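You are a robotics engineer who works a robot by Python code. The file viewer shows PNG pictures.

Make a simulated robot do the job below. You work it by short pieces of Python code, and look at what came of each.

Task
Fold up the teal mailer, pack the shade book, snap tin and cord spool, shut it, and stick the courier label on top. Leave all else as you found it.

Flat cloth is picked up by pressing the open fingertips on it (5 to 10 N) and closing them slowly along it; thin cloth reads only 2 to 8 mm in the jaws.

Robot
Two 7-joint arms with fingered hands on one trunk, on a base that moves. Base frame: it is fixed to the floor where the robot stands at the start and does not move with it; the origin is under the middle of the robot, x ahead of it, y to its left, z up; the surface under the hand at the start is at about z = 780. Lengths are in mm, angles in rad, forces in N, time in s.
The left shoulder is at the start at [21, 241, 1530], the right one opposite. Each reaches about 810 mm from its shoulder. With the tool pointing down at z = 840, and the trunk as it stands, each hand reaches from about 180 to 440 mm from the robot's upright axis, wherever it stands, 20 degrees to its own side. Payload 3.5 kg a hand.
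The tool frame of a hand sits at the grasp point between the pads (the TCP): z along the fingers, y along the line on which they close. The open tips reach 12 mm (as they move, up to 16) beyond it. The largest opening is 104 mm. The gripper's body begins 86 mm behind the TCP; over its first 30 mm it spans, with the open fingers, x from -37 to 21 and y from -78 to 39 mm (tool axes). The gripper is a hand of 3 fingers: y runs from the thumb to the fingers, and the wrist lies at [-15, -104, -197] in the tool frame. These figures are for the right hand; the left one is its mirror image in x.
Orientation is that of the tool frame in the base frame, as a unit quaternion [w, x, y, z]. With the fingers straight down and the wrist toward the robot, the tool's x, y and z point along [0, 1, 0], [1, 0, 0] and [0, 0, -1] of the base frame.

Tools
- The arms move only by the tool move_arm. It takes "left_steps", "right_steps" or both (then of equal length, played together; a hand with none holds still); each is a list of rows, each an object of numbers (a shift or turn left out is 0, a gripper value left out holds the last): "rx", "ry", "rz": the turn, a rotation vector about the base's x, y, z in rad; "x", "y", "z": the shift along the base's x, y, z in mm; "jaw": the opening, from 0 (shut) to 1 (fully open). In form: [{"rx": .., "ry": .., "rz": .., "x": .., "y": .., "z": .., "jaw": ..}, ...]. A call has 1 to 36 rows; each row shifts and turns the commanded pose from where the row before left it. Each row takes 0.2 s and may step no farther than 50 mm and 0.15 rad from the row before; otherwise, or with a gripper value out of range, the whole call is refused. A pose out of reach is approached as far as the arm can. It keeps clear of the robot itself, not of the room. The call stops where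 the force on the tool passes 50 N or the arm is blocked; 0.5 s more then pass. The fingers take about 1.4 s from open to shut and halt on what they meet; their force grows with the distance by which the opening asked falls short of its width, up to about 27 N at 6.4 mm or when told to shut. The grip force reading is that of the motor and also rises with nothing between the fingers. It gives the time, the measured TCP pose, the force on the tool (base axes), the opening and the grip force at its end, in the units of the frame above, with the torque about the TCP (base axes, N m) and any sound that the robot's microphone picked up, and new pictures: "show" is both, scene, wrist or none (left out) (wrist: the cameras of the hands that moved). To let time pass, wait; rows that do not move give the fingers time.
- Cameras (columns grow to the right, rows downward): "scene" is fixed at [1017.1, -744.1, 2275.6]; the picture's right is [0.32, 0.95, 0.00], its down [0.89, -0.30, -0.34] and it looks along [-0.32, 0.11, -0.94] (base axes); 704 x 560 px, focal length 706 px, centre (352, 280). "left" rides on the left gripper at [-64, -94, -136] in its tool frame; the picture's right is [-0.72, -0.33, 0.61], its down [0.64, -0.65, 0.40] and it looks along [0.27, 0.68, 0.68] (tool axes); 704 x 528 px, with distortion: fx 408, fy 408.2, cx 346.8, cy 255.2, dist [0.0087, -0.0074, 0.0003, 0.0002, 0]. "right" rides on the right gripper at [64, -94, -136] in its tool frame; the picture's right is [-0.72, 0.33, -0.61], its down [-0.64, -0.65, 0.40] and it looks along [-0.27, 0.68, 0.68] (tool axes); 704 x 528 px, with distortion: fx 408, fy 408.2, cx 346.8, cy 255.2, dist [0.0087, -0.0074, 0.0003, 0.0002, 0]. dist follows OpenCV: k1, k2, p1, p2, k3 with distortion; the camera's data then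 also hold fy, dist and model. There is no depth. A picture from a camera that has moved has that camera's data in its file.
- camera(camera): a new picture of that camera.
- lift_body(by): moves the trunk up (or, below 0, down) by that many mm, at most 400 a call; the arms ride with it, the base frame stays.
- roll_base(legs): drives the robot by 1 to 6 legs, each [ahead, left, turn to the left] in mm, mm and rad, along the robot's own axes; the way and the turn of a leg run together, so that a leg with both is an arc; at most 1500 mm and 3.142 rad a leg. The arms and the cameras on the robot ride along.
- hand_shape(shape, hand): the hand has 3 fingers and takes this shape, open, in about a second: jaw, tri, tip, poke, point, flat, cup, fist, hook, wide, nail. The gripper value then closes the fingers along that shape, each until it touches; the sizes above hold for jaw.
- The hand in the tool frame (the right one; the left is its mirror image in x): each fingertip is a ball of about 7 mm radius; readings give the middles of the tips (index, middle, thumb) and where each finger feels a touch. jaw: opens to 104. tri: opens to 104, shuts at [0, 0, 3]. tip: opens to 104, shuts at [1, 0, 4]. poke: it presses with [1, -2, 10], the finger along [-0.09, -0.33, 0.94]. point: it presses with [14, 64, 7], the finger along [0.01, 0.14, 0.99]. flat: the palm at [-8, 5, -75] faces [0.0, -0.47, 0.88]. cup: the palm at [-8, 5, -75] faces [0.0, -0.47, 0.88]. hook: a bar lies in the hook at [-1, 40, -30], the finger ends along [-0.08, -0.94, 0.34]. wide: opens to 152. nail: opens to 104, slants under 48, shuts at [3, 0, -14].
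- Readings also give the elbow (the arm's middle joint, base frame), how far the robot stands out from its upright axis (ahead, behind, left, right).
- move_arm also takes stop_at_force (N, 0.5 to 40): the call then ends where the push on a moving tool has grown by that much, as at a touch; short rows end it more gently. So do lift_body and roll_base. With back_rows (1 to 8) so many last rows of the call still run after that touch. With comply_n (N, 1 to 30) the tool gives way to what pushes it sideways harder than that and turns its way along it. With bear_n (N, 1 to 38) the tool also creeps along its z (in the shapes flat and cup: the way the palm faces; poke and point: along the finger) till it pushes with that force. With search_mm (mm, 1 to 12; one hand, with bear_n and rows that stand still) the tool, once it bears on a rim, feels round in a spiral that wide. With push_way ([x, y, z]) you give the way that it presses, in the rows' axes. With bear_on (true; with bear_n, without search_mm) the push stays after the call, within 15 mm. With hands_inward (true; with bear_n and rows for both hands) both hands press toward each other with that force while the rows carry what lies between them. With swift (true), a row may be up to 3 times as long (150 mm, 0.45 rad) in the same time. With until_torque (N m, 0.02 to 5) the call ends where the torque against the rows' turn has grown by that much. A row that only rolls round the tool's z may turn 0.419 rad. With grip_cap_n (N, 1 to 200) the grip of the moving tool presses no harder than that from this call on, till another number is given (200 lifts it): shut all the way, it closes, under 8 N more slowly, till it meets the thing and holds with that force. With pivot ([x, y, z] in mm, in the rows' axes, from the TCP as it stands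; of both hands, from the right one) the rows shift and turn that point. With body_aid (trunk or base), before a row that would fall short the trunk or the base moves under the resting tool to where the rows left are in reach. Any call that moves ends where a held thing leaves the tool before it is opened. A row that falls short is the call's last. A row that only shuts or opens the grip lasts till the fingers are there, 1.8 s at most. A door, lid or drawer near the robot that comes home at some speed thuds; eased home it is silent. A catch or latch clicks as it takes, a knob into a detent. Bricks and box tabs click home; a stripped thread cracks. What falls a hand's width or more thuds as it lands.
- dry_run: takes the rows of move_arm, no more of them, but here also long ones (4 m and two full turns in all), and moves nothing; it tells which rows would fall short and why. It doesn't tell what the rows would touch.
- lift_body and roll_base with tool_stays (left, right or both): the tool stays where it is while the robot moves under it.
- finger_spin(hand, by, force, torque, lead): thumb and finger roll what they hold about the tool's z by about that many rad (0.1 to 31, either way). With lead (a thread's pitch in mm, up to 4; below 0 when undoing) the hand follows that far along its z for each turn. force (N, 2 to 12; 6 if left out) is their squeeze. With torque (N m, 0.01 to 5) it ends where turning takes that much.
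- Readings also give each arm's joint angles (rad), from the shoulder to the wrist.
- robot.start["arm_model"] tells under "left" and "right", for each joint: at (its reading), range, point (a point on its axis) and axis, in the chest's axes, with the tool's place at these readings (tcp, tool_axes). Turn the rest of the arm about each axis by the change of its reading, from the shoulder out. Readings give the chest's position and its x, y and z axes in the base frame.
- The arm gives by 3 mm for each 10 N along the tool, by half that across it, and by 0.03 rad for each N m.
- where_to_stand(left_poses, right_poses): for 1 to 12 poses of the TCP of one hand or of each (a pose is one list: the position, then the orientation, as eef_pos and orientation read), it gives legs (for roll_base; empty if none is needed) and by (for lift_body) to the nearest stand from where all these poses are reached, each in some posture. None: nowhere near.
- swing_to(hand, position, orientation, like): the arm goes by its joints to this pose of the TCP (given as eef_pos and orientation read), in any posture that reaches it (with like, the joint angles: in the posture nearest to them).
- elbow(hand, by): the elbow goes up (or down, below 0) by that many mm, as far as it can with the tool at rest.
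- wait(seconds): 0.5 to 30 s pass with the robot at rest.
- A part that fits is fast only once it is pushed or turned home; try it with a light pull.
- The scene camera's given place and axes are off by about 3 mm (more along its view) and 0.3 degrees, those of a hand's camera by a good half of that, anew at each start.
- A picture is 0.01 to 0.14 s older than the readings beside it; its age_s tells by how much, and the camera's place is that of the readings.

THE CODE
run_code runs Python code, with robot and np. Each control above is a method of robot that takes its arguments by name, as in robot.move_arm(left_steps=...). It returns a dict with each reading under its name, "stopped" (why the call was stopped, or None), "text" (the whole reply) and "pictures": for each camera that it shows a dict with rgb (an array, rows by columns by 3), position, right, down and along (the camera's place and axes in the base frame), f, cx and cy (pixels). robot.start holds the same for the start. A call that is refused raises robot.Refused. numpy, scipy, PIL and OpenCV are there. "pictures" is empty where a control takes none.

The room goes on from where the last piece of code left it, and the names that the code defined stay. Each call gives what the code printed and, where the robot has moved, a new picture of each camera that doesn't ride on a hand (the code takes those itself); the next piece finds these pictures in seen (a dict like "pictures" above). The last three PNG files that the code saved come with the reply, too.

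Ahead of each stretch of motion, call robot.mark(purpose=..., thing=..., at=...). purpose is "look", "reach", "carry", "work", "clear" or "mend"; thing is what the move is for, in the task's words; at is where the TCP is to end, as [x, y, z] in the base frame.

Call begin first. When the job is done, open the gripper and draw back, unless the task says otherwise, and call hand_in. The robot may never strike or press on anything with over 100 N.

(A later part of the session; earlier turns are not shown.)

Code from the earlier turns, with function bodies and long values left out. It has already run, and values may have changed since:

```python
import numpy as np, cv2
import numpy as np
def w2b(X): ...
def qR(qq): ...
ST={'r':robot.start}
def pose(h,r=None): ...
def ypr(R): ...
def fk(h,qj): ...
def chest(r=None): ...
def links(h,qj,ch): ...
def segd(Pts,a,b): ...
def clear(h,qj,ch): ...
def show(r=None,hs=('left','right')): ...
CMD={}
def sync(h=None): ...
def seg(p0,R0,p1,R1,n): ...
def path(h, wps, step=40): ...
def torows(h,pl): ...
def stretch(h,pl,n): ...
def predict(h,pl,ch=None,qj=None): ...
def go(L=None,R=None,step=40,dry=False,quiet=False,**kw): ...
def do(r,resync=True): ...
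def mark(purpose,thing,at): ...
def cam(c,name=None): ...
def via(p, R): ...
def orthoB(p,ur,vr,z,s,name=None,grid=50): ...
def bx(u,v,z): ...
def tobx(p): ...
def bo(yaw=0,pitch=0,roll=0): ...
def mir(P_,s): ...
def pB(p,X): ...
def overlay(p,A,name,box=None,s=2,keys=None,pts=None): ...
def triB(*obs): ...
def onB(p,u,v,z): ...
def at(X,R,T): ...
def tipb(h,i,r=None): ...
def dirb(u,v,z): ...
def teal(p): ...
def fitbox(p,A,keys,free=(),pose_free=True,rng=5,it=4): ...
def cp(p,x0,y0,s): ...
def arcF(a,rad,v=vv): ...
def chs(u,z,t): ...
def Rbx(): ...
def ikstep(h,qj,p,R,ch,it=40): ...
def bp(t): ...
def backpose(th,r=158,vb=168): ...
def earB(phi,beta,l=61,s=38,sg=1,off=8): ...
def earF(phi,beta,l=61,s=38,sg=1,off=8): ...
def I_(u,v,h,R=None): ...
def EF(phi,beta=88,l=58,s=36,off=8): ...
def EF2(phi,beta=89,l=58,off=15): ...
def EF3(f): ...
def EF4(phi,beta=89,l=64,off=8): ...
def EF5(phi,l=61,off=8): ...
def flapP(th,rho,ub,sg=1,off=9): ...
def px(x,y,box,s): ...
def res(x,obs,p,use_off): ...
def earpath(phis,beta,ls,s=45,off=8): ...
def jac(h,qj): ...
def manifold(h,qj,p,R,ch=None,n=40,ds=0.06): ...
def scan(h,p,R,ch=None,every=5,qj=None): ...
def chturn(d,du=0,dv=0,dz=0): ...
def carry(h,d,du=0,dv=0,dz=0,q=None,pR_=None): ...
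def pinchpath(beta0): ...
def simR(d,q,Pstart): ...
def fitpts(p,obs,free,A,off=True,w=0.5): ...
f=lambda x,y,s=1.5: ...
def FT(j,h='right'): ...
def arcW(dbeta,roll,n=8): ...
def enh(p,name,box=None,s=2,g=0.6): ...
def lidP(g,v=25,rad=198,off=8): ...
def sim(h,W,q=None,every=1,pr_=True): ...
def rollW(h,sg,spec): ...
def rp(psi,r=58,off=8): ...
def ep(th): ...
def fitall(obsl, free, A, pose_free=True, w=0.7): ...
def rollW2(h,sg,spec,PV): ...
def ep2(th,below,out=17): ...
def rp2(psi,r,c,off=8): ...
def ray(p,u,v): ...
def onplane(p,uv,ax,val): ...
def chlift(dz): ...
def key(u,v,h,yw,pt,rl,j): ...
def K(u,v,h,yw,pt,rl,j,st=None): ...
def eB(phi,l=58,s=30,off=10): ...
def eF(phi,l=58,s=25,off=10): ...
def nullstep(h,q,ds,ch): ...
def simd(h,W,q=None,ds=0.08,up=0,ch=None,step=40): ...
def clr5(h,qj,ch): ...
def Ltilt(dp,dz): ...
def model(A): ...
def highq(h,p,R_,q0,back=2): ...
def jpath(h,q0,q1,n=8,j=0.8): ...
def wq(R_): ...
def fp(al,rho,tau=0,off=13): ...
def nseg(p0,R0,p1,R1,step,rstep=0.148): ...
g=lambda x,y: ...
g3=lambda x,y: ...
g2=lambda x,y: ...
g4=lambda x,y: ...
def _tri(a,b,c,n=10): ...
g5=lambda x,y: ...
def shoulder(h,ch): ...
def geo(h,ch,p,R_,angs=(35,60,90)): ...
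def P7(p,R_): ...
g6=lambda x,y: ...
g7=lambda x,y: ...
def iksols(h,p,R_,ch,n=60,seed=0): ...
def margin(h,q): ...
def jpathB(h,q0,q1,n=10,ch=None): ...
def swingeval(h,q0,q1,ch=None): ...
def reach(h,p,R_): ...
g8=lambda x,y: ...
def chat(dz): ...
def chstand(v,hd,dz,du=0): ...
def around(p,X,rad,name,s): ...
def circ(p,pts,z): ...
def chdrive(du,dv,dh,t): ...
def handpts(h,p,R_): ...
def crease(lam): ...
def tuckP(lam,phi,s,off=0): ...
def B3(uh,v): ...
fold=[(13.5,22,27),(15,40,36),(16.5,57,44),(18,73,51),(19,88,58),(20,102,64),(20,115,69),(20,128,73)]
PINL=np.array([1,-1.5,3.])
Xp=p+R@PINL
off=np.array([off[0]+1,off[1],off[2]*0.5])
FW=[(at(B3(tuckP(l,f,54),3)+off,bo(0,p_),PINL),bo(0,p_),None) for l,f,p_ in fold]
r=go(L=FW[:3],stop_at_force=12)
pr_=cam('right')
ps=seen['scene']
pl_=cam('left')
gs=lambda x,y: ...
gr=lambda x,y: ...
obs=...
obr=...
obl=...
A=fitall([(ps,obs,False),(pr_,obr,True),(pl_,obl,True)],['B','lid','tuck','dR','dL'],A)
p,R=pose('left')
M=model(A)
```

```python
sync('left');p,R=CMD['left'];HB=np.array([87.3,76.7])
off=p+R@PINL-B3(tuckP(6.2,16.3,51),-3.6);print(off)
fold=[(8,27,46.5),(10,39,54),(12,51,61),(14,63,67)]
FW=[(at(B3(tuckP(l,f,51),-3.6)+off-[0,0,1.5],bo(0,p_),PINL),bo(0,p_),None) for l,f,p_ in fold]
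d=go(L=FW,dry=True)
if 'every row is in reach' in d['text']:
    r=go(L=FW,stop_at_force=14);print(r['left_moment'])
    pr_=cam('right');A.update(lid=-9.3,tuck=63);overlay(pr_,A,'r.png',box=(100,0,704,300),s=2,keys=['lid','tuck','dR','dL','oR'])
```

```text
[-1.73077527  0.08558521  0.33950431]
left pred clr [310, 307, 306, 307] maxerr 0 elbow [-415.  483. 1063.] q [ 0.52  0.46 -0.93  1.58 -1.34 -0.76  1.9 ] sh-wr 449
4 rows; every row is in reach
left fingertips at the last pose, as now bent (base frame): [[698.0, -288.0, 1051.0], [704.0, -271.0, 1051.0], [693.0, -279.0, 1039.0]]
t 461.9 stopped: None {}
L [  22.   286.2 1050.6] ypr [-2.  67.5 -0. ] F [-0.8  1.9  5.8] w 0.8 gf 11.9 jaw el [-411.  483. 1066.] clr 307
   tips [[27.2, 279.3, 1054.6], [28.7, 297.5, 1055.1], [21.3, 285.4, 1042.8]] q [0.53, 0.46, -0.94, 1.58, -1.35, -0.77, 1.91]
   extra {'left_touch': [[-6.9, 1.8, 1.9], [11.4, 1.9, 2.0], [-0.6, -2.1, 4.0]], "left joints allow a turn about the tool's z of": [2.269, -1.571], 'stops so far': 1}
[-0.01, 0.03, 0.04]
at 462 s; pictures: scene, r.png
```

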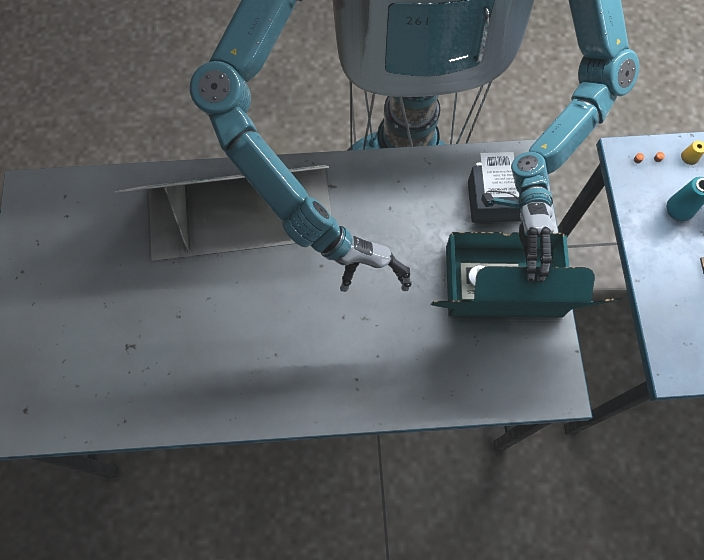

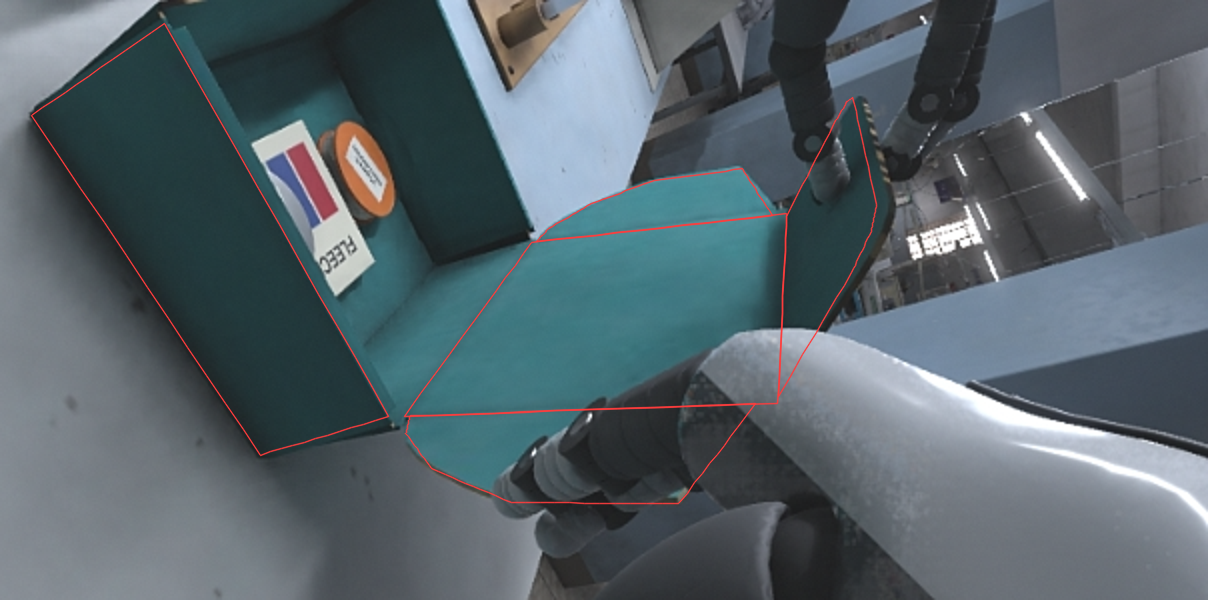

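```python
import inspect
import linecache
ks=[k for k in linecache.cache.keys() if k.startswith('code')]
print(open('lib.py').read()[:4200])
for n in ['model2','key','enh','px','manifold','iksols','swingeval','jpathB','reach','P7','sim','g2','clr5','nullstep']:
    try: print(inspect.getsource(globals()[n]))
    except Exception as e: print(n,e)
S=cam('scene');PL=cam('left');PR=cam('right')
overlay(S,A,'a.png',(330,220,630,500),3)
overlay(PL,A,'b.png',None,1.5,keys=['lid','tuck','dL','dR'])
overlay(PR,A,'c.png',None,1.5,keys=['lid','tuck','dL','dR','B','F'])
```

```text
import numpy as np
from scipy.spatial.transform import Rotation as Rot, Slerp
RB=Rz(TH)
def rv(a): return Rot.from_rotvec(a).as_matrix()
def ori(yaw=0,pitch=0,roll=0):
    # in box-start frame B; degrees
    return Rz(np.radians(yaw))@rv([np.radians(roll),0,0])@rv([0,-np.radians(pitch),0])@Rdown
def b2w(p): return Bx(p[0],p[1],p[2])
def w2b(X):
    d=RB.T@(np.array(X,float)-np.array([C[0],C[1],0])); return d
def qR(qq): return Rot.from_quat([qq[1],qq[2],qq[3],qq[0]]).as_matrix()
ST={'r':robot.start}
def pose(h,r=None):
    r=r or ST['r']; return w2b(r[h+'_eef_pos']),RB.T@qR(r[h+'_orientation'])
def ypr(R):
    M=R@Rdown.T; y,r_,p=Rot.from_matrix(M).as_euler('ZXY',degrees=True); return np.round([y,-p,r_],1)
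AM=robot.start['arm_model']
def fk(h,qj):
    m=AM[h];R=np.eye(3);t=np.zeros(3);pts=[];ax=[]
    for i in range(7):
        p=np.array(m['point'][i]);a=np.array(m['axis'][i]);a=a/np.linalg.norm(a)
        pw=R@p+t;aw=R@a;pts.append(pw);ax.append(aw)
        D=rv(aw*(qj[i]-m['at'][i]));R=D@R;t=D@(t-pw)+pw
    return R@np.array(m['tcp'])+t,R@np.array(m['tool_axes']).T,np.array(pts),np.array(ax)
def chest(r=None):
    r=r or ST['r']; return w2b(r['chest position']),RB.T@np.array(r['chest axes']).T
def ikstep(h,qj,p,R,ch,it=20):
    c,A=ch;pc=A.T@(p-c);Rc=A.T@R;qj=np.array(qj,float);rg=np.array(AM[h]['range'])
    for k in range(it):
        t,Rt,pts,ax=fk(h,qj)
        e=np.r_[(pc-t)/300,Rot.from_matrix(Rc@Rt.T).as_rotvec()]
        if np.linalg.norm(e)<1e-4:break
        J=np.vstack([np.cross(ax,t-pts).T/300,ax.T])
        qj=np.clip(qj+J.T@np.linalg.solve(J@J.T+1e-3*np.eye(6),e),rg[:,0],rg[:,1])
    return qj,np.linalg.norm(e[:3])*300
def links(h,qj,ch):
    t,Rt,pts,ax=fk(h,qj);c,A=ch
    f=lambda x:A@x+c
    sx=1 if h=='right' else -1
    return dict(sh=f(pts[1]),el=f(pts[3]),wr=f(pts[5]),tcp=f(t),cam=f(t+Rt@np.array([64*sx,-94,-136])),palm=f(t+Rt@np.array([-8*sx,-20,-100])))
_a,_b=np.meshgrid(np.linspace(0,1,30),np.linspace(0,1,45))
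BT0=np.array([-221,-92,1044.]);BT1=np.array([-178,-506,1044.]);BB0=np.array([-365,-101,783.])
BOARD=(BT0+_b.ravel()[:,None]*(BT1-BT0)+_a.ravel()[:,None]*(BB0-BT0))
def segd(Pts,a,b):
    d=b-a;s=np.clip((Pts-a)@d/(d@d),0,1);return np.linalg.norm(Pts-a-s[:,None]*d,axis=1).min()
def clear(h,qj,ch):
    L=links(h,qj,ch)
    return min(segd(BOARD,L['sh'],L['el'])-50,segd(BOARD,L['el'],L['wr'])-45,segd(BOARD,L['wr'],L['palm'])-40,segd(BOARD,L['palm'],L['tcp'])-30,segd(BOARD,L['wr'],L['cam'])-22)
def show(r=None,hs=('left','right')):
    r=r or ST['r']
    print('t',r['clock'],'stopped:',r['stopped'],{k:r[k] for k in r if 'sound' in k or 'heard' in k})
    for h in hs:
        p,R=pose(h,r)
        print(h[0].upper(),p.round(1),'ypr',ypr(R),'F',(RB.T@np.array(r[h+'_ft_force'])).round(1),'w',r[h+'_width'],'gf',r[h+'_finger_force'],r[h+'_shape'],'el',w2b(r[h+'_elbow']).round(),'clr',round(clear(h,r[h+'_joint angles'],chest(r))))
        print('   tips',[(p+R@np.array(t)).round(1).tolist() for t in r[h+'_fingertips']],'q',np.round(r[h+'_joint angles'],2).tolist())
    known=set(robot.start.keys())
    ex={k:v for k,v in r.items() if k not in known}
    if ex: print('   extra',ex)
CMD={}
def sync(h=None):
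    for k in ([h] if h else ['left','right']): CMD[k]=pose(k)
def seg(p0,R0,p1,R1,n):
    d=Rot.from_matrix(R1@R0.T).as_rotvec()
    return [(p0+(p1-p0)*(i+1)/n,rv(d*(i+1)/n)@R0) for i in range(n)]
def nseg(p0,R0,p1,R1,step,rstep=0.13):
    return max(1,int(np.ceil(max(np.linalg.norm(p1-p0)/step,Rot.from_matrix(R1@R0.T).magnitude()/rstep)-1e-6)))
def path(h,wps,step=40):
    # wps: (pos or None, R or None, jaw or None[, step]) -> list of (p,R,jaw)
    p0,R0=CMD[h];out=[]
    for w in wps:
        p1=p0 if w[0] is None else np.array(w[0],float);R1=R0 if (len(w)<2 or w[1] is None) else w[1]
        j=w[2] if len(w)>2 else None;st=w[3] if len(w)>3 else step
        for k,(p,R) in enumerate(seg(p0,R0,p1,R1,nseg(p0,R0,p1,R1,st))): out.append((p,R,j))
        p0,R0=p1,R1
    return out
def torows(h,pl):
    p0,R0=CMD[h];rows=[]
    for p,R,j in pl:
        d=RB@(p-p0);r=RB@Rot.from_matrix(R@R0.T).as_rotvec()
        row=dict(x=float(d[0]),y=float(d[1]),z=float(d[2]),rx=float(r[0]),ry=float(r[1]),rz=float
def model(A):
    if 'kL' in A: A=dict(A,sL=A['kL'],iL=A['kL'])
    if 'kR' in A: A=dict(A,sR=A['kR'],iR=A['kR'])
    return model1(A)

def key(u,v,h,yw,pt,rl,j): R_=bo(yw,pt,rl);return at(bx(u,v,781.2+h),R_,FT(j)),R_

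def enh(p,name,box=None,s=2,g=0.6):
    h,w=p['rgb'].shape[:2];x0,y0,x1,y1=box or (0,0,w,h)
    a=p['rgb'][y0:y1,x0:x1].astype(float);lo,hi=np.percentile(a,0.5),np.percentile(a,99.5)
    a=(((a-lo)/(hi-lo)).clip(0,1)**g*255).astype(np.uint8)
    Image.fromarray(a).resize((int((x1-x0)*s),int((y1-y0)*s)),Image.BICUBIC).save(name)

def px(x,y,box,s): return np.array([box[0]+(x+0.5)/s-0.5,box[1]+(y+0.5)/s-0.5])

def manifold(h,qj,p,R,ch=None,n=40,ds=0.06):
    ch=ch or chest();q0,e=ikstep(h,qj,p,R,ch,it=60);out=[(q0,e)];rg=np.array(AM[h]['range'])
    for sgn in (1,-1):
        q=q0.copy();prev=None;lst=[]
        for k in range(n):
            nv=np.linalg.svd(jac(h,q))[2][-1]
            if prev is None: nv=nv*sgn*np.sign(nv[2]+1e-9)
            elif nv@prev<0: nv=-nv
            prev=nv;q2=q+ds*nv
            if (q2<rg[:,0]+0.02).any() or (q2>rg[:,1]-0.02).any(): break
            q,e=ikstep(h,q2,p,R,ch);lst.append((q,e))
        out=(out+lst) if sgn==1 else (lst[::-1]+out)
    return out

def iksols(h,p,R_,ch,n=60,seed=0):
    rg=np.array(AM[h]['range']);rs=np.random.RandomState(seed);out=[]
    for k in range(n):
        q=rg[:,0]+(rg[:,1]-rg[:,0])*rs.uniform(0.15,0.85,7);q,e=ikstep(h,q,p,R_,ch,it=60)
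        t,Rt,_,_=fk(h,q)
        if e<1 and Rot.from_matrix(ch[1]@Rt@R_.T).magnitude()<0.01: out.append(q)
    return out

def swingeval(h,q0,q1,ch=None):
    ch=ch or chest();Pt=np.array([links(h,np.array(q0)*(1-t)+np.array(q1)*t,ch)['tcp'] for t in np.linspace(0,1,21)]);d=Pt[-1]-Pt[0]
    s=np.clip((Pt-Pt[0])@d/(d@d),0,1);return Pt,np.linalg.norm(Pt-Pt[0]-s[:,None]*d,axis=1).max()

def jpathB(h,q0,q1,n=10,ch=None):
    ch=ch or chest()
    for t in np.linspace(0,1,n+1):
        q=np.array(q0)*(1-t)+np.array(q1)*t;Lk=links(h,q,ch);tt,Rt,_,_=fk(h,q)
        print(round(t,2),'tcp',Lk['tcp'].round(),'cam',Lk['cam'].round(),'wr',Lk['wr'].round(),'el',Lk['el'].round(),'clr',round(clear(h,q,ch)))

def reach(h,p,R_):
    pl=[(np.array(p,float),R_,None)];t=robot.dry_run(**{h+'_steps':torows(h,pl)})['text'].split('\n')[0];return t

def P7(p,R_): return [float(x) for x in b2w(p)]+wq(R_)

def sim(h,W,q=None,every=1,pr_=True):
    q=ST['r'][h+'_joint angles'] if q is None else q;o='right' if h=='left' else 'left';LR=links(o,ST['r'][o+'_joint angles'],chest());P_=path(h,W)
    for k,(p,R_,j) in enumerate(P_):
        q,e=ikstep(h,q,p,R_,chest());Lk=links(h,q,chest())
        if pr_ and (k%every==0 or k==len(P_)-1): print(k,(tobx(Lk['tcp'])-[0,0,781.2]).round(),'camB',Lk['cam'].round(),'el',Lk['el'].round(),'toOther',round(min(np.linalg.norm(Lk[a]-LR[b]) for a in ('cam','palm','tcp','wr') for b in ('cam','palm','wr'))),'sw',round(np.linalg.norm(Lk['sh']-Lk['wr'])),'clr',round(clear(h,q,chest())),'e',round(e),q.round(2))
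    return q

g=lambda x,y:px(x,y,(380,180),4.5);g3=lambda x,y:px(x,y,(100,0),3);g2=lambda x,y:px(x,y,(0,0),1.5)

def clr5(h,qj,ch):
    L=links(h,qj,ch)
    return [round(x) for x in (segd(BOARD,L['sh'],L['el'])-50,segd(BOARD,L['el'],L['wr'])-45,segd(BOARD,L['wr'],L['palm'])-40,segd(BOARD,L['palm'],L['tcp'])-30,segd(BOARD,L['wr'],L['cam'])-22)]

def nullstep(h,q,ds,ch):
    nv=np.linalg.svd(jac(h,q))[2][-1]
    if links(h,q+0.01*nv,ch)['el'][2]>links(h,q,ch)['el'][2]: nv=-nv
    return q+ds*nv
at 462 s; pictures: a.png, b.png, c.png
```

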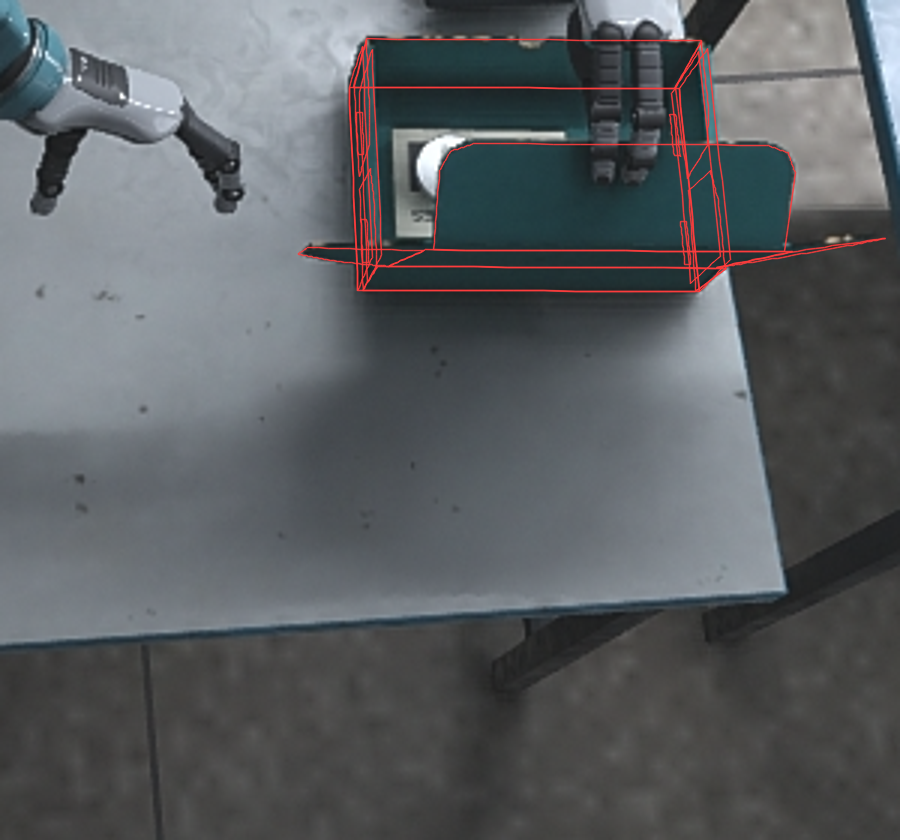

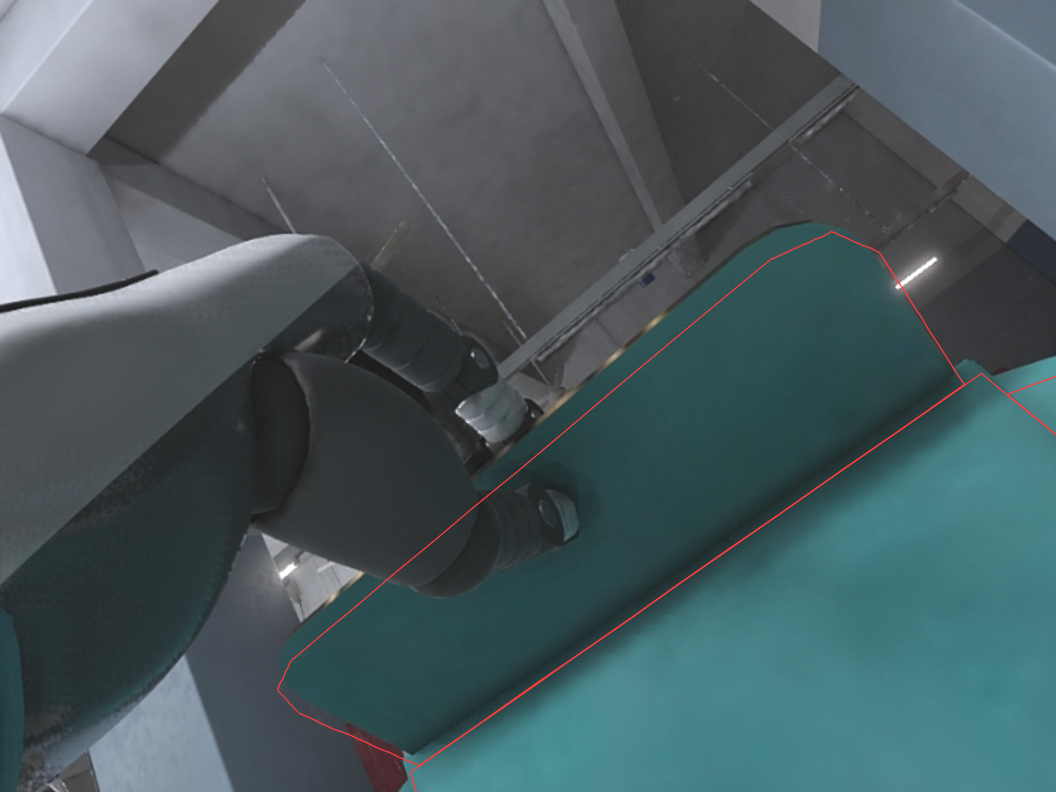

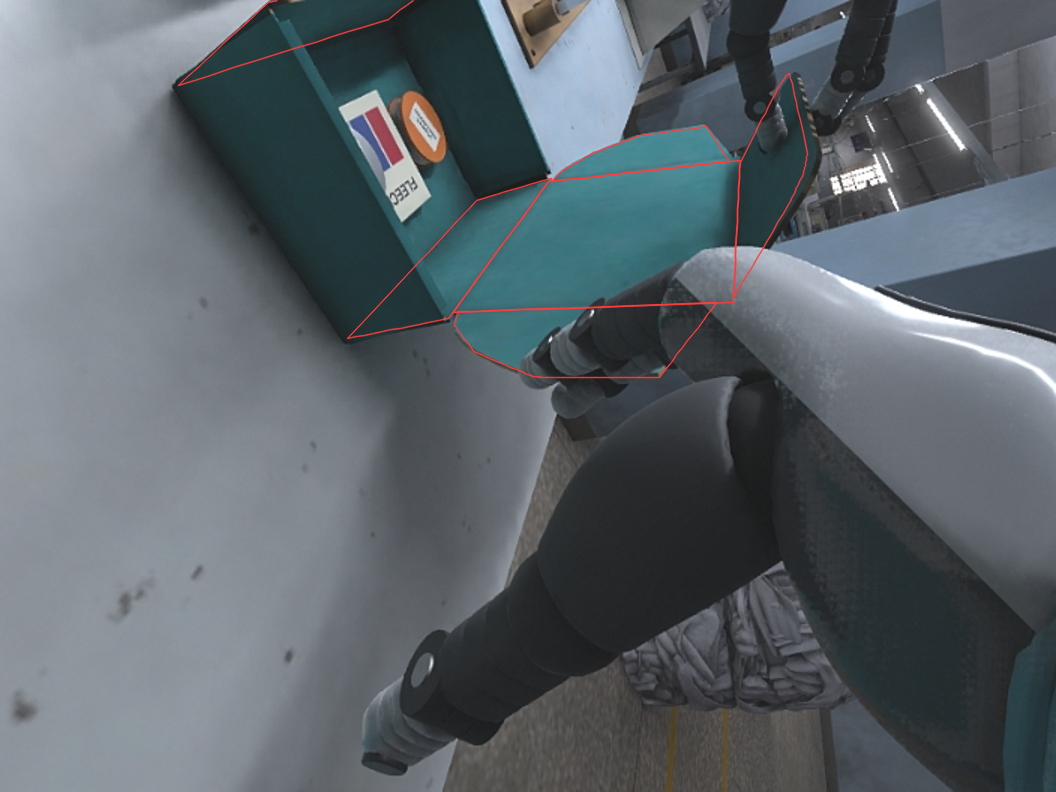

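```python
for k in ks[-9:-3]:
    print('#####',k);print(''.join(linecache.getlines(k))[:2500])
show()
print(ST['r']['text'])
```

```text
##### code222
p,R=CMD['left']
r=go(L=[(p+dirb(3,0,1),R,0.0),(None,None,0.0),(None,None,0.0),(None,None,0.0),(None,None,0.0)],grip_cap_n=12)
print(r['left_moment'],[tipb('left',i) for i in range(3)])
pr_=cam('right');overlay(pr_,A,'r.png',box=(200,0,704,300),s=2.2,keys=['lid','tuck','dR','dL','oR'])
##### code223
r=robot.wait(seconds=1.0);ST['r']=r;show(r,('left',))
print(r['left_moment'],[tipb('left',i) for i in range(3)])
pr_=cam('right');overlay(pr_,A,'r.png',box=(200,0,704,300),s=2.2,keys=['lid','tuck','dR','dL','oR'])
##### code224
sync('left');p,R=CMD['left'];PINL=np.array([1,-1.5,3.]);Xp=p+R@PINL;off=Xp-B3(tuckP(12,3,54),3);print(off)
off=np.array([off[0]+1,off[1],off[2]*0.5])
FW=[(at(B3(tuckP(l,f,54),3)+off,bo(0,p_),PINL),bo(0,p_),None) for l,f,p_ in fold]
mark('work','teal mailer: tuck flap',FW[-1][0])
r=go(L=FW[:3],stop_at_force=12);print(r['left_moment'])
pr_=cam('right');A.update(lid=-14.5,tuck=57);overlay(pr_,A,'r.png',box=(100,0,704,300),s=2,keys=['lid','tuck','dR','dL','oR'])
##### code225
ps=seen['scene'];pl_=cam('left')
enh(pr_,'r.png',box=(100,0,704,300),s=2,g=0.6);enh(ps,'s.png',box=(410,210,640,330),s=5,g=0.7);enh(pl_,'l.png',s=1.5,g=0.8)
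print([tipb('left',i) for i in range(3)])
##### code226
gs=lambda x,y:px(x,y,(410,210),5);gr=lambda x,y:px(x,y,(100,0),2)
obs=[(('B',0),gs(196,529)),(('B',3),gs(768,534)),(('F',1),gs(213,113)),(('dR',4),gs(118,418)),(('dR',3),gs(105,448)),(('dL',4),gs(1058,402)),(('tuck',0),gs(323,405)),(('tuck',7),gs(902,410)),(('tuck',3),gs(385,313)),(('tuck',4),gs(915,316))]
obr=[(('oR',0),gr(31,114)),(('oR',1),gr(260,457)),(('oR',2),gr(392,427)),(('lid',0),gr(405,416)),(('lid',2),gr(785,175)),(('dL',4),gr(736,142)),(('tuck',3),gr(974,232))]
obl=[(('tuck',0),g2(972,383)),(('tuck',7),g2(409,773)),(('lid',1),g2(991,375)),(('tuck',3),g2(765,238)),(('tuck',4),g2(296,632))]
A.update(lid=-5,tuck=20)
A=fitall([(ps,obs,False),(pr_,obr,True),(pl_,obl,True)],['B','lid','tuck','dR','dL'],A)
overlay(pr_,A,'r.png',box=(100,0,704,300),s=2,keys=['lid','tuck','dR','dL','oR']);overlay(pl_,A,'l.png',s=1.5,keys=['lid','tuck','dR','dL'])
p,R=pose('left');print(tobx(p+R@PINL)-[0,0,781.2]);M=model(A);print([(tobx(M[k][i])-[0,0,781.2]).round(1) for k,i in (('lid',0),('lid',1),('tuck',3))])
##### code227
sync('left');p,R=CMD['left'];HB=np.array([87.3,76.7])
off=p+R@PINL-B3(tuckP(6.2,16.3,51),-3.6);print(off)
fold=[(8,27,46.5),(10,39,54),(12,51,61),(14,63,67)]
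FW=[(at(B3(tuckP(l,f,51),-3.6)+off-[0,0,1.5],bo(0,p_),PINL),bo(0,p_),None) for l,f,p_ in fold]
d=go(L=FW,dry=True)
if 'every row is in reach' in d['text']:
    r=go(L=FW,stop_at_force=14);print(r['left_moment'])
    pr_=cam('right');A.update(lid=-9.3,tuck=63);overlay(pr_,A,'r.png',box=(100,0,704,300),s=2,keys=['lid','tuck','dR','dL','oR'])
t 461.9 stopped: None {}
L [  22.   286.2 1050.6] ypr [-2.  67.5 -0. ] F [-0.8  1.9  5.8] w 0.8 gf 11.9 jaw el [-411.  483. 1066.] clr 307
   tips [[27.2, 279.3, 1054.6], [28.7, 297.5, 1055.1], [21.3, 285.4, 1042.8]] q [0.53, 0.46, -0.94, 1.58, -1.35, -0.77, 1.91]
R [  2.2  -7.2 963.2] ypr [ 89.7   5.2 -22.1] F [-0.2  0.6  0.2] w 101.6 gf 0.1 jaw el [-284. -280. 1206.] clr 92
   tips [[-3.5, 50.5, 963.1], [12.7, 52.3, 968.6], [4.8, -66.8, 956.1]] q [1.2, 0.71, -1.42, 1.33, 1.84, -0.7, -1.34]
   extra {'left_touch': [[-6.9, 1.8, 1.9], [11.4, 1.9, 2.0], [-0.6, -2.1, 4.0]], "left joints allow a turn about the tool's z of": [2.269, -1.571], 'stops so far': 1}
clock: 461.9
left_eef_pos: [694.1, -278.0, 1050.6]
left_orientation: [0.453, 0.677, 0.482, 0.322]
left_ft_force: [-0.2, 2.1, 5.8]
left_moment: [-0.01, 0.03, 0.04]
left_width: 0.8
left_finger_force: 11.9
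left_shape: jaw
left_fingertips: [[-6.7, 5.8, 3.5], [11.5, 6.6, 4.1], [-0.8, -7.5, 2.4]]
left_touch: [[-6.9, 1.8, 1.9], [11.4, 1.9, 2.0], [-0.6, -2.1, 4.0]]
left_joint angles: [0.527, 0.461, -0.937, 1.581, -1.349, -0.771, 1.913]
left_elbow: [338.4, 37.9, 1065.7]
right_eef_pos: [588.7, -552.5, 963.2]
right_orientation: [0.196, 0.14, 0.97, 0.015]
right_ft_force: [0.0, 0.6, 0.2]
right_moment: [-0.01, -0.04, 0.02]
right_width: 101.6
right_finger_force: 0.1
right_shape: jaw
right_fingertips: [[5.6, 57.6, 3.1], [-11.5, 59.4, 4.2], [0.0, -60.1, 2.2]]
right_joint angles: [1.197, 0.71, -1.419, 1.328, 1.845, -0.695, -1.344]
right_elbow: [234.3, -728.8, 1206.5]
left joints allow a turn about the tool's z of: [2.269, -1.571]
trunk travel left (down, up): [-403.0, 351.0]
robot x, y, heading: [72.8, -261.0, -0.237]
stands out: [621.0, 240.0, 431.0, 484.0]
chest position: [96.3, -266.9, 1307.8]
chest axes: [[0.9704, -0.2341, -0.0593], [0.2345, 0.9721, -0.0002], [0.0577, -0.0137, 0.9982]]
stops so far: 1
at 462 s; pictures: none, as the robot has not moved
```

```python
enh(PR,'a.png',box=(320,140,540,300),s=4.5,g=0.6)
enh(S,'b.png',box=(325,215,425,305),s=10,g=0.7)
enh(PR,'c.png',box=(460,0,620,120),s=6,g=0.5)
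```

```text
at 462 s; pictures: a.png, b.png, c.png
```

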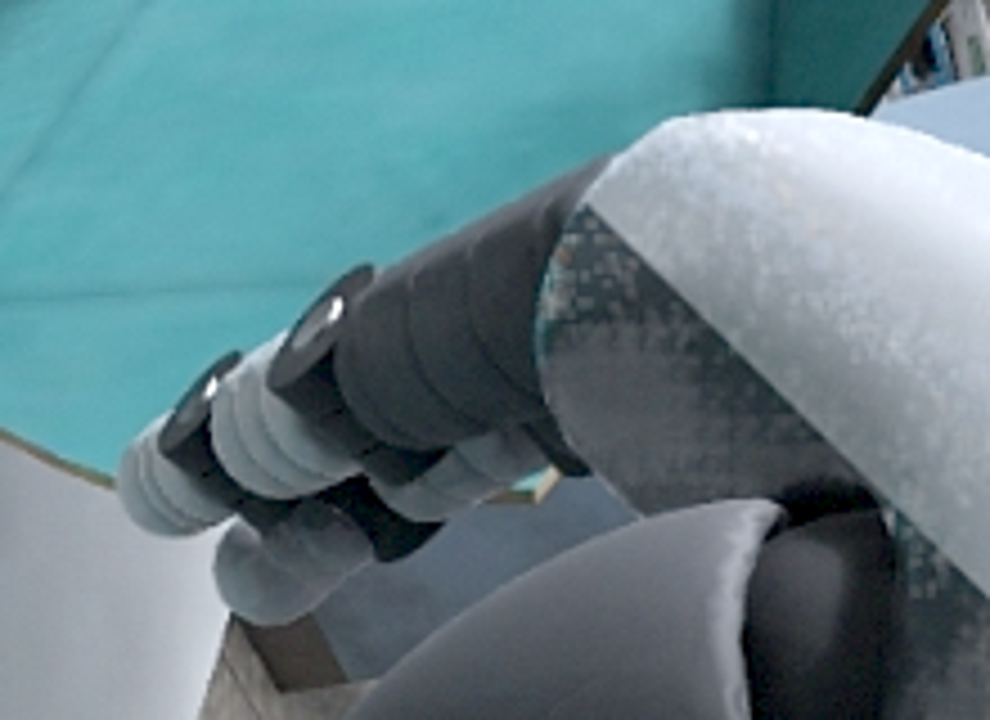

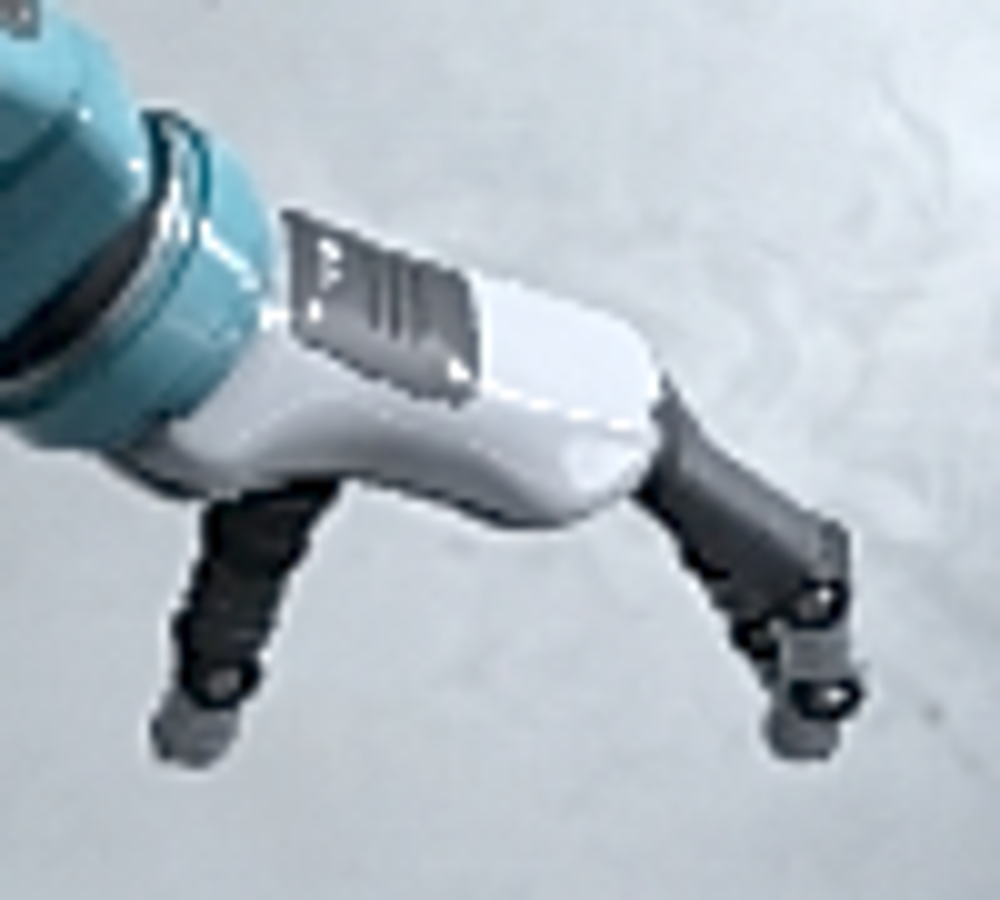

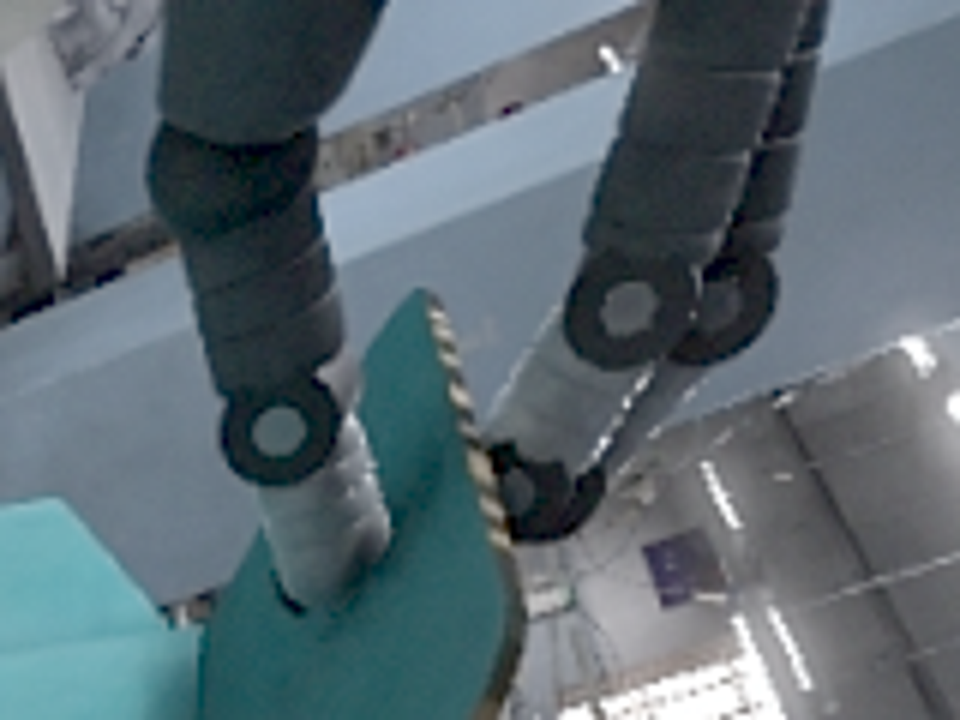

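```python
pRr,RRr=pose('right');pLl,RLl=pose('left')
ga=lambda x,y:px(x,y,(320,140),4.5);gb=lambda x,y:px(x,y,(325,215),10);gc=lambda x,y:px(x,y,(460,0),6)
for n,a,b in (('PIP',(325,320),(822,598)),('DIP',(208,392),(828,697)),('tip',(170,480),(803,730))):
    X,e=triB((PR,*ga(*a)),(S,*gb(*b)));print(n,(RRr.T@(X-pRr)).round(1),e)
def onplane(pic,uv,p0,n):
    o=w2b(pic['position']);d=onB(pic,uv[0],uv[1],o[2]-100)-o
    t=((p0-o)@n)/(d@n);return o+t*d
for n,a,x in (('PIP',(630,307),-17),('DIP',(520,490),-15),('thIP',(280,430),-10),('thMCP',(235,170),-3),('prox',(730,0),-10),('midPIP',(712,300),4)):
    X=onplane(PR,gc(*a),pLl+RLl@np.array([x,0,0]),RLl[:,0]);print(n,(RLl.T@(X-pLl)).round(1))
gl=lambda x,y:px(x,y,(0,0),1.5)
for n,a,x in (('PIP',(478,360),-17),('DIP',(532,412),-15),('thIP',(548,512),-10)):
    X=onplane(PL,gl(*a),pLl+RLl@np.array([x,0,0]),RLl[:,0]);print('Lcam',n,(RLl.T@(X-pLl)).round(1))
for n,a in (('MCP',(655,440)),('PIP',(822,598)),('DIP',(828,697)),('thIP',(225,680))):
    X=onplane(S,gb(*a),pRr+RRr@np.array([-20 if n!='thIP' else -10,0,0]),RRr[:,0]);print('scene',n,(RRr.T@(X-pRr)).round(1))
```

```text
PIP [  5.9  67.  -19.5] [1.6, 1.6]
DIP [ 4.  68.7  4.3] [4.5, 4.5]
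tip [ 0.8 62.5 11.9] [3.0, 3.0]
PIP [-17.   22.9 -33. ]
DIP [-15.   14.9  -9.6]
thIP [-10.  -17.4 -15.9]
thMCP [ -3.  -28.5 -47.5]
prox [-10.   27.  -66.5]
midPIP [  4.   36.2 -29.8]
Lcam PIP [-17.   24.6 -33.6]
Lcam DIP [-15.   18.7 -10.5]
Lcam thIP [-10.  -15.7 -17.4]
scene MCP [-20.   36.3 -93.2]
scene PIP [-20.   65.3 -45.9]
scene DIP [-20.   65.3 -17.5]
scene thIP [-10.  -50.8 -25.7]
at 462 s; pictures: none, as the robot has not moved
```

```python
fold=[(15,75,70),(16,88,72),(17,101,73),(17,114,73)]
FW=[(at(B3(tuckP(l,f,51),-3.6)+off-[0,0,1.5],bo(0,p_),PINL),bo(0,p_),None) for l,f,p_ in fold]
print(off,[w[0].round(1) for w in FW],CMD['left'][0])
d=go(L=FW,dry=True)
if 'every row is in reach' in d['text']:
    mark('work','teal mailer: tuck flap',FW[-1][0])
    r=go(L=FW,stop_at_force=10,grip_cap_n=6);print(r['left_moment'],r['left_touch'])
    pr_=cam('right');A.update(lid=-12.3,tuck=112);overlay(pr_,A,'r.png',box=(100,0,704,300),s=2,keys=['lid','tuck','dR','dL','oR'])
```

```text
[-1.73077527  0.08558521  0.33950431] [array([  18.3,  284.9, 1038.3]), array([  16.5,  285. , 1027.7]), array([  16.9,  285. , 1016.4]), array([  17. ,  285. , 1004.9])] [  21.38364821  284.82944518 1047.02848594]
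left pred clr [309, 312, 314, 316] maxerr 0 elbow [-412.  467. 1057.] q [ 0.53  0.4  -1.03  1.34 -1.67 -0.9   2.26] sh-wr 491
4 rows; every row is in reach
left fingertips at the last pose, as now bent (base frame): [[694.0, -286.0, 1009.0], [699.0, -269.0, 1009.0], [691.0, -278.0, 998.0]]
t 464.0 stopped: None {}
L [  18.6  284.1 1008.4] ypr [-1.9 74.  -0. ] F [0.4 0.8 6.2] w 0.1 gf 6.4 jaw el [-408.  467. 1059.] clr 318
   tips [[23.6, 277.9, 1012.0], [24.7, 295.4, 1013.6], [18.1, 282.9, 998.0]] q [0.53, 0.4, -1.04, 1.32, -1.68, -0.92, 2.28]
   extra {'left_touch': [[-5.7, 1.1, 5.9], [12.2, 1.9, 8.5], [-1.4, -5.8, -3.2]], "left joints allow a turn about the tool's z of": [5.236, -1.745], 'stops so far': 1}
[0.03, -0.13, -0.02] [[-5.7, 1.1, 5.9], [12.2, 1.9, 8.5], [-1.4, -5.8, -3.2]]
at 464 s; pictures: scene, r.png
```

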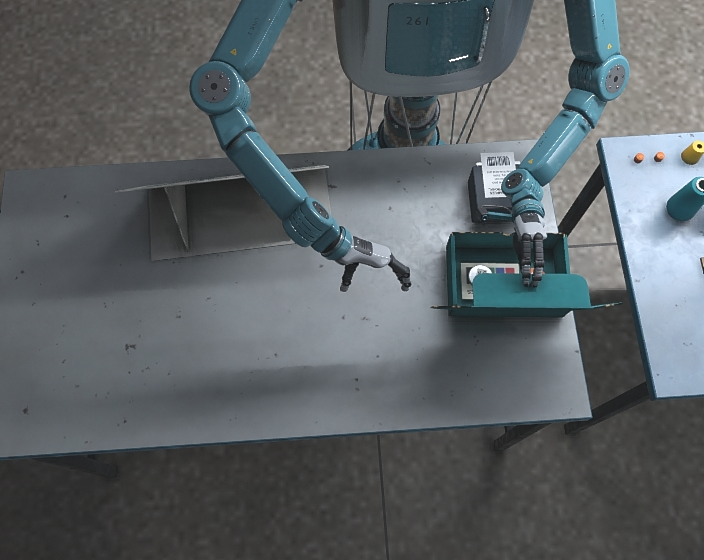

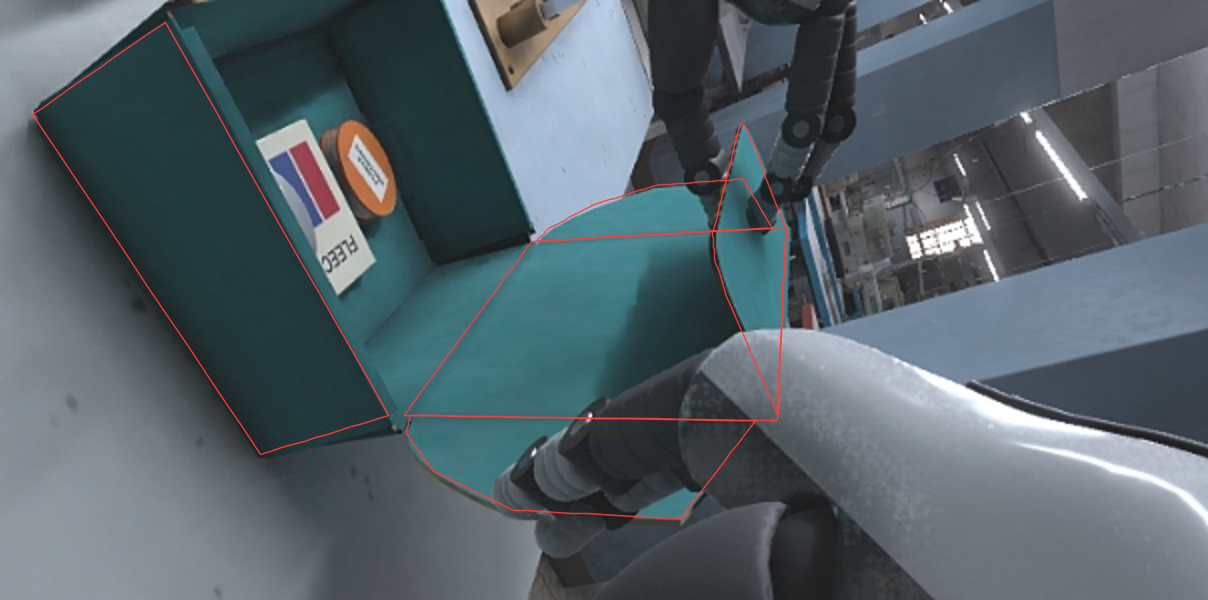

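```python
def fing(h,j):
    sx=1 if h=='right' else -1
    I0=np.array([[12,27,-80],[8,24,-33],[7,16,-10],[6.3,6.5,3.5]]);I1=np.array([[12,27,-80],[8,63,-41],[7,63,-16],[6,58.5,3]])
    M0=np.array([[-12,30,-86],[-12,28,-36],[-11.5,18,-10],[-11.3,6.8,4]]);M1=np.array([[-12,30,-86],[-12,65,-45],[-11.5,65,-17],[-11.3,59.3,4]])
    T0=np.array([[5,-40,-100],[1,-28,-47],[0,-16.5,-16.5],[0,-7.7,2.4]]);T1=np.array([[5,-40,-100],[1,-42,-52],[0,-51,-23],[0,-60,2.2]])
    out={}
    for n,a,b,rad in (('i',I0,I1,[10,9,8,7]),('m',M0,M1,[10,9,8,7]),('t',T0,T1,[16,11,9,7.5])):
        Q=(a*(1-j)+b*j)*[sx,1,1];t=np.linspace(0,3,37)
        out[n]=np.c_[np.array([np.interp(t,range(4),Q[:,k]) for k in range(3)]).T,np.interp(t,range(4),rad)]
    out['palm']=np.array([[sx*x,y,z,14] for x in (8,-8,-22) for y,z in ((22,-92),(0,-105),(-25,-120),(-50,-140))],float)
    out['cam']=np.array([[sx*64,-94,-136,25.]])
    return out
def lidax(lam):
    t=np.radians(lam);return B3(HB,0),dirb(np.sin(t),0,np.cos(t)),dirb(0,1,0),dirb(-np.cos(t),0,np.sin(t))
def LP(lam,s,v,n): o,es,ev,en=lidax(lam);return o+s*es+v*ev+n*en
def toL(lam,X): o,es,ev,en=lidax(lam);return (np.atleast_2d(X)-o)@np.array([es,ev,en]).T
FLAP=np.array([(3,0),(8,17),(32,47),(72,71),(130,71),(151,0)],np.float32)
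TUCK=np.array([(0,-110),(53,-110),(66,-104),(71,-90),(71,90),(66,104),(53,110),(0,110)],np.float32)
LID=np.array([(0,-115),(159,-115),(159,115),(0,115)],np.float32)
def pdist(poly,a,b,c):
    d=np.array([max(0,-cv2.pointPolygonTest(poly,(float(x),float(y)),True)) for x,y in zip(a,b)]);return np.hypot(d,c)-1.5
def spheres(h,p,R_,j):
    F_=fing(h,j);S_=np.vstack(list(F_.values()));nm=sum([[f'{k}{i}' for i in range(len(v))] for k,v in F_.items()],[])
    return p+S_[:,:3]@R_.T,S_[:,3],nm
def flapgap(sg,Q,rad,th):
    t=np.radians(th);a=sg*Q[:,1]-115;w=a*np.cos(t)+Q[:,2]*np.sin(t);c=a*np.sin(t)-Q[:,2]*np.cos(t)
    return pdist(FLAP,Q[:,0],w,c)-rad,w
def evalp(h,p,R_,j,lam,phi,th0):
    sg=-1 if h=='right' else 1;X,rad,nm=spheres(h,p,R_,j);Q=toL(lam,X);th=th0
    while th<170:
        g_,w=flapgap(sg,Q,rad,th)
        if g_.min()>=0: break
        th+=1
    k=g_.argmin();f=np.radians(phi)
    gt=pdist(TUCK,(Q[:,0]-159)*np.cos(f)+Q[:,2]*np.sin(f),Q[:,1],-(Q[:,0]-159)*np.sin(f)+Q[:,2]*np.cos(f))-rad
    gl_=pdist(LID,Q[:,0],Q[:,1],Q[:,2])-rad
    Xb=np.array([tobx(x) for x in X])-[0,0,781.2];gw=np.linalg.norm(np.maximum(np.abs(Xb-[0,0,38.5])-[88,127.5,38.5],0),axis=1)-rad
    return th,f'th {th:.0f} gap {g_[k]:.1f} by {nm[k]} s {Q[k,0]:.0f} w {w[k]:.0f} | tuck {gt.min():.1f} {nm[gt.argmin()]} lid {gl_.min():.1f} {nm[gl_.argmin()]} box {gw.min():.0f} {nm[gw.argmin()]}'
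def IT(h,j): return fing(h,j)['i'][-1,:3]
def KR(lam,s,v,n,yw=90,pt=8,rl=-26,j=1.0):
    R_=bo(yw,pt,rl);return (at(LP(lam,s,v,n),R_,IT('right',j)),R_,j)
lam=3
print(toL(lam,pose('right')[0]+pose('right')[1]@IT('right',1)))
th=3
for v,n in [(-205,-10),(-200,-28),(-185,-30),(-172,-28),(-170,-18),(-168,-8),(-164,2),(-157,11),(-148,17),(-138,20),(-130,21),(-124.5,21)]:
    w=KR(lam,114,v,n);th,t=evalp('right',*w,lam,100,th);print((v,n),t)
w=KR(lam,114,-146,21);print(evalp('right',*w,lam,100,30)[1])
WR=[KR(lam,114,-203,-14),KR(lam,114,-193,-29),KR(lam,114,-172,-27)]
sim('right',WR+[KR(lam,114,-157,11),KR(lam,114,-124.5,21)])
```

```text
[[ 103.94089515 -239.20343756   26.60640276]]
(-205, -10) th 3 gap 8.1 by i24 s 131 w 88 | tuck 83.9 m18 lid 78.2 m24 box 131 i36
(-200, -28) th 3 gap 13.2 by i19 s 139 w 84 | tuck 81.6 i12 lid 75.5 i22 box 131 i36
(-185, -30) th 3 gap 9.7 by i18 s 141 w 69 | tuck 66.8 i12 lid 61.2 i18 box 124 i36
(-172, -28) th 3 gap 5.5 by i17 s 143 w 57 | tuck 53.8 i12 lid 48.0 i18 box 118 i36
(-170, -18) th 8 gap 0.7 by i18 s 141 w 54 | tuck 50.5 m15 lid 44.2 i24 box 116 i36
(-168, -8) th 19 gap 0.5 by i18 s 141 w 53 | tuck 47.0 m17 lid 41.5 m22 box 114 i36
(-164, 2) th 31 gap 0.5 by i18 s 141 w 52 | tuck 42.6 m18 lid 36.0 m24 box 112 i36
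(-157, 11) th 44 gap 0.2 by i19 s 139 w 48 | tuck 35.5 m18 lid 29.3 m24 box 111 i36
(-148, 17) th 58 gap 0.6 by i19 s 139 w 45 | tuck 26.4 m18 lid 22.1 m25 box 109 i36
(-138, 20) th 72 gap 0.6 by i19 s 139 w 41 | tuck 16.4 m18 lid 13.7 m32 box 108 i36
(-130, 21) th 84 gap 0.1 by m24 s 141 w 17 | tuck 8.4 m18 lid 6.6 m36 box 108 i36
(-124.5, 21) th 105 gap 0.2 by m24 s 141 w 14 | tuck 3.0 m18 lid 1.7 m36 box 108 i36
th 62 gap 0.1 by i19 s 139 w 47 | tuck 24.3 m19 lid 21.6 m30 box 109 i36
0 [  95. -280.  185.] camB [ -88.  -98. 1054.] el [-271. -261. 1203.] toOther 273 sw 506 clr 92 e 0 [ 1.2   0.64 -1.39  1.24  1.86 -0.68 -1.39]
1 [ 115. -261.  188.] camB [ -70.  -81. 1050.] el [-262. -240. 1198.] toOther 272 sw 520 clr 92 e 0 [ 1.19  0.56 -1.37  1.14  1.88 -0.67 -1.45]
2 [ 130. -251.  187.] camB [ -55.  -72. 1049.] el [-253. -218. 1197.] toOther 276 sw 535 clr 93 e 0 [ 1.2   0.48 -1.34  1.01  1.91 -0.7  -1.51]
3 [ 128. -230.  187.] camB [ -56.  -51. 1050.] el [-249. -207. 1197.] toOther 261 sw 535 clr 95 e 0 [ 1.21  0.45 -1.37  1.01  1.88 -0.68 -1.47]
4 [ 109. -223.  188.] camB [ -75.  -42. 1051.] el [-253. -221. 1200.] toOther 242 sw 518 clr 95 e 0 [ 1.22  0.5  -1.42  1.15  1.82 -0.61 -1.34]
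5 [  90. -215.  189.] camB [ -94.  -34. 1052.] el [-256. -232. 1204.] toOther 223 sw 501 clr 95 e 0 [ 1.24  0.54 -1.48  1.27  1.74 -0.56 -1.21]
6 [  80. -183.  190.] camB [-1.030e+02 -1.000e+00  1.052e+03] el [-248. -216. 1207.] toOther 195 sw 498 clr 98 e 0 [ 1.27  0.48 -1.54  1.29  1.65 -0.51 -1.07]
at 464 s; pictures: none, as the robot has not moved
```

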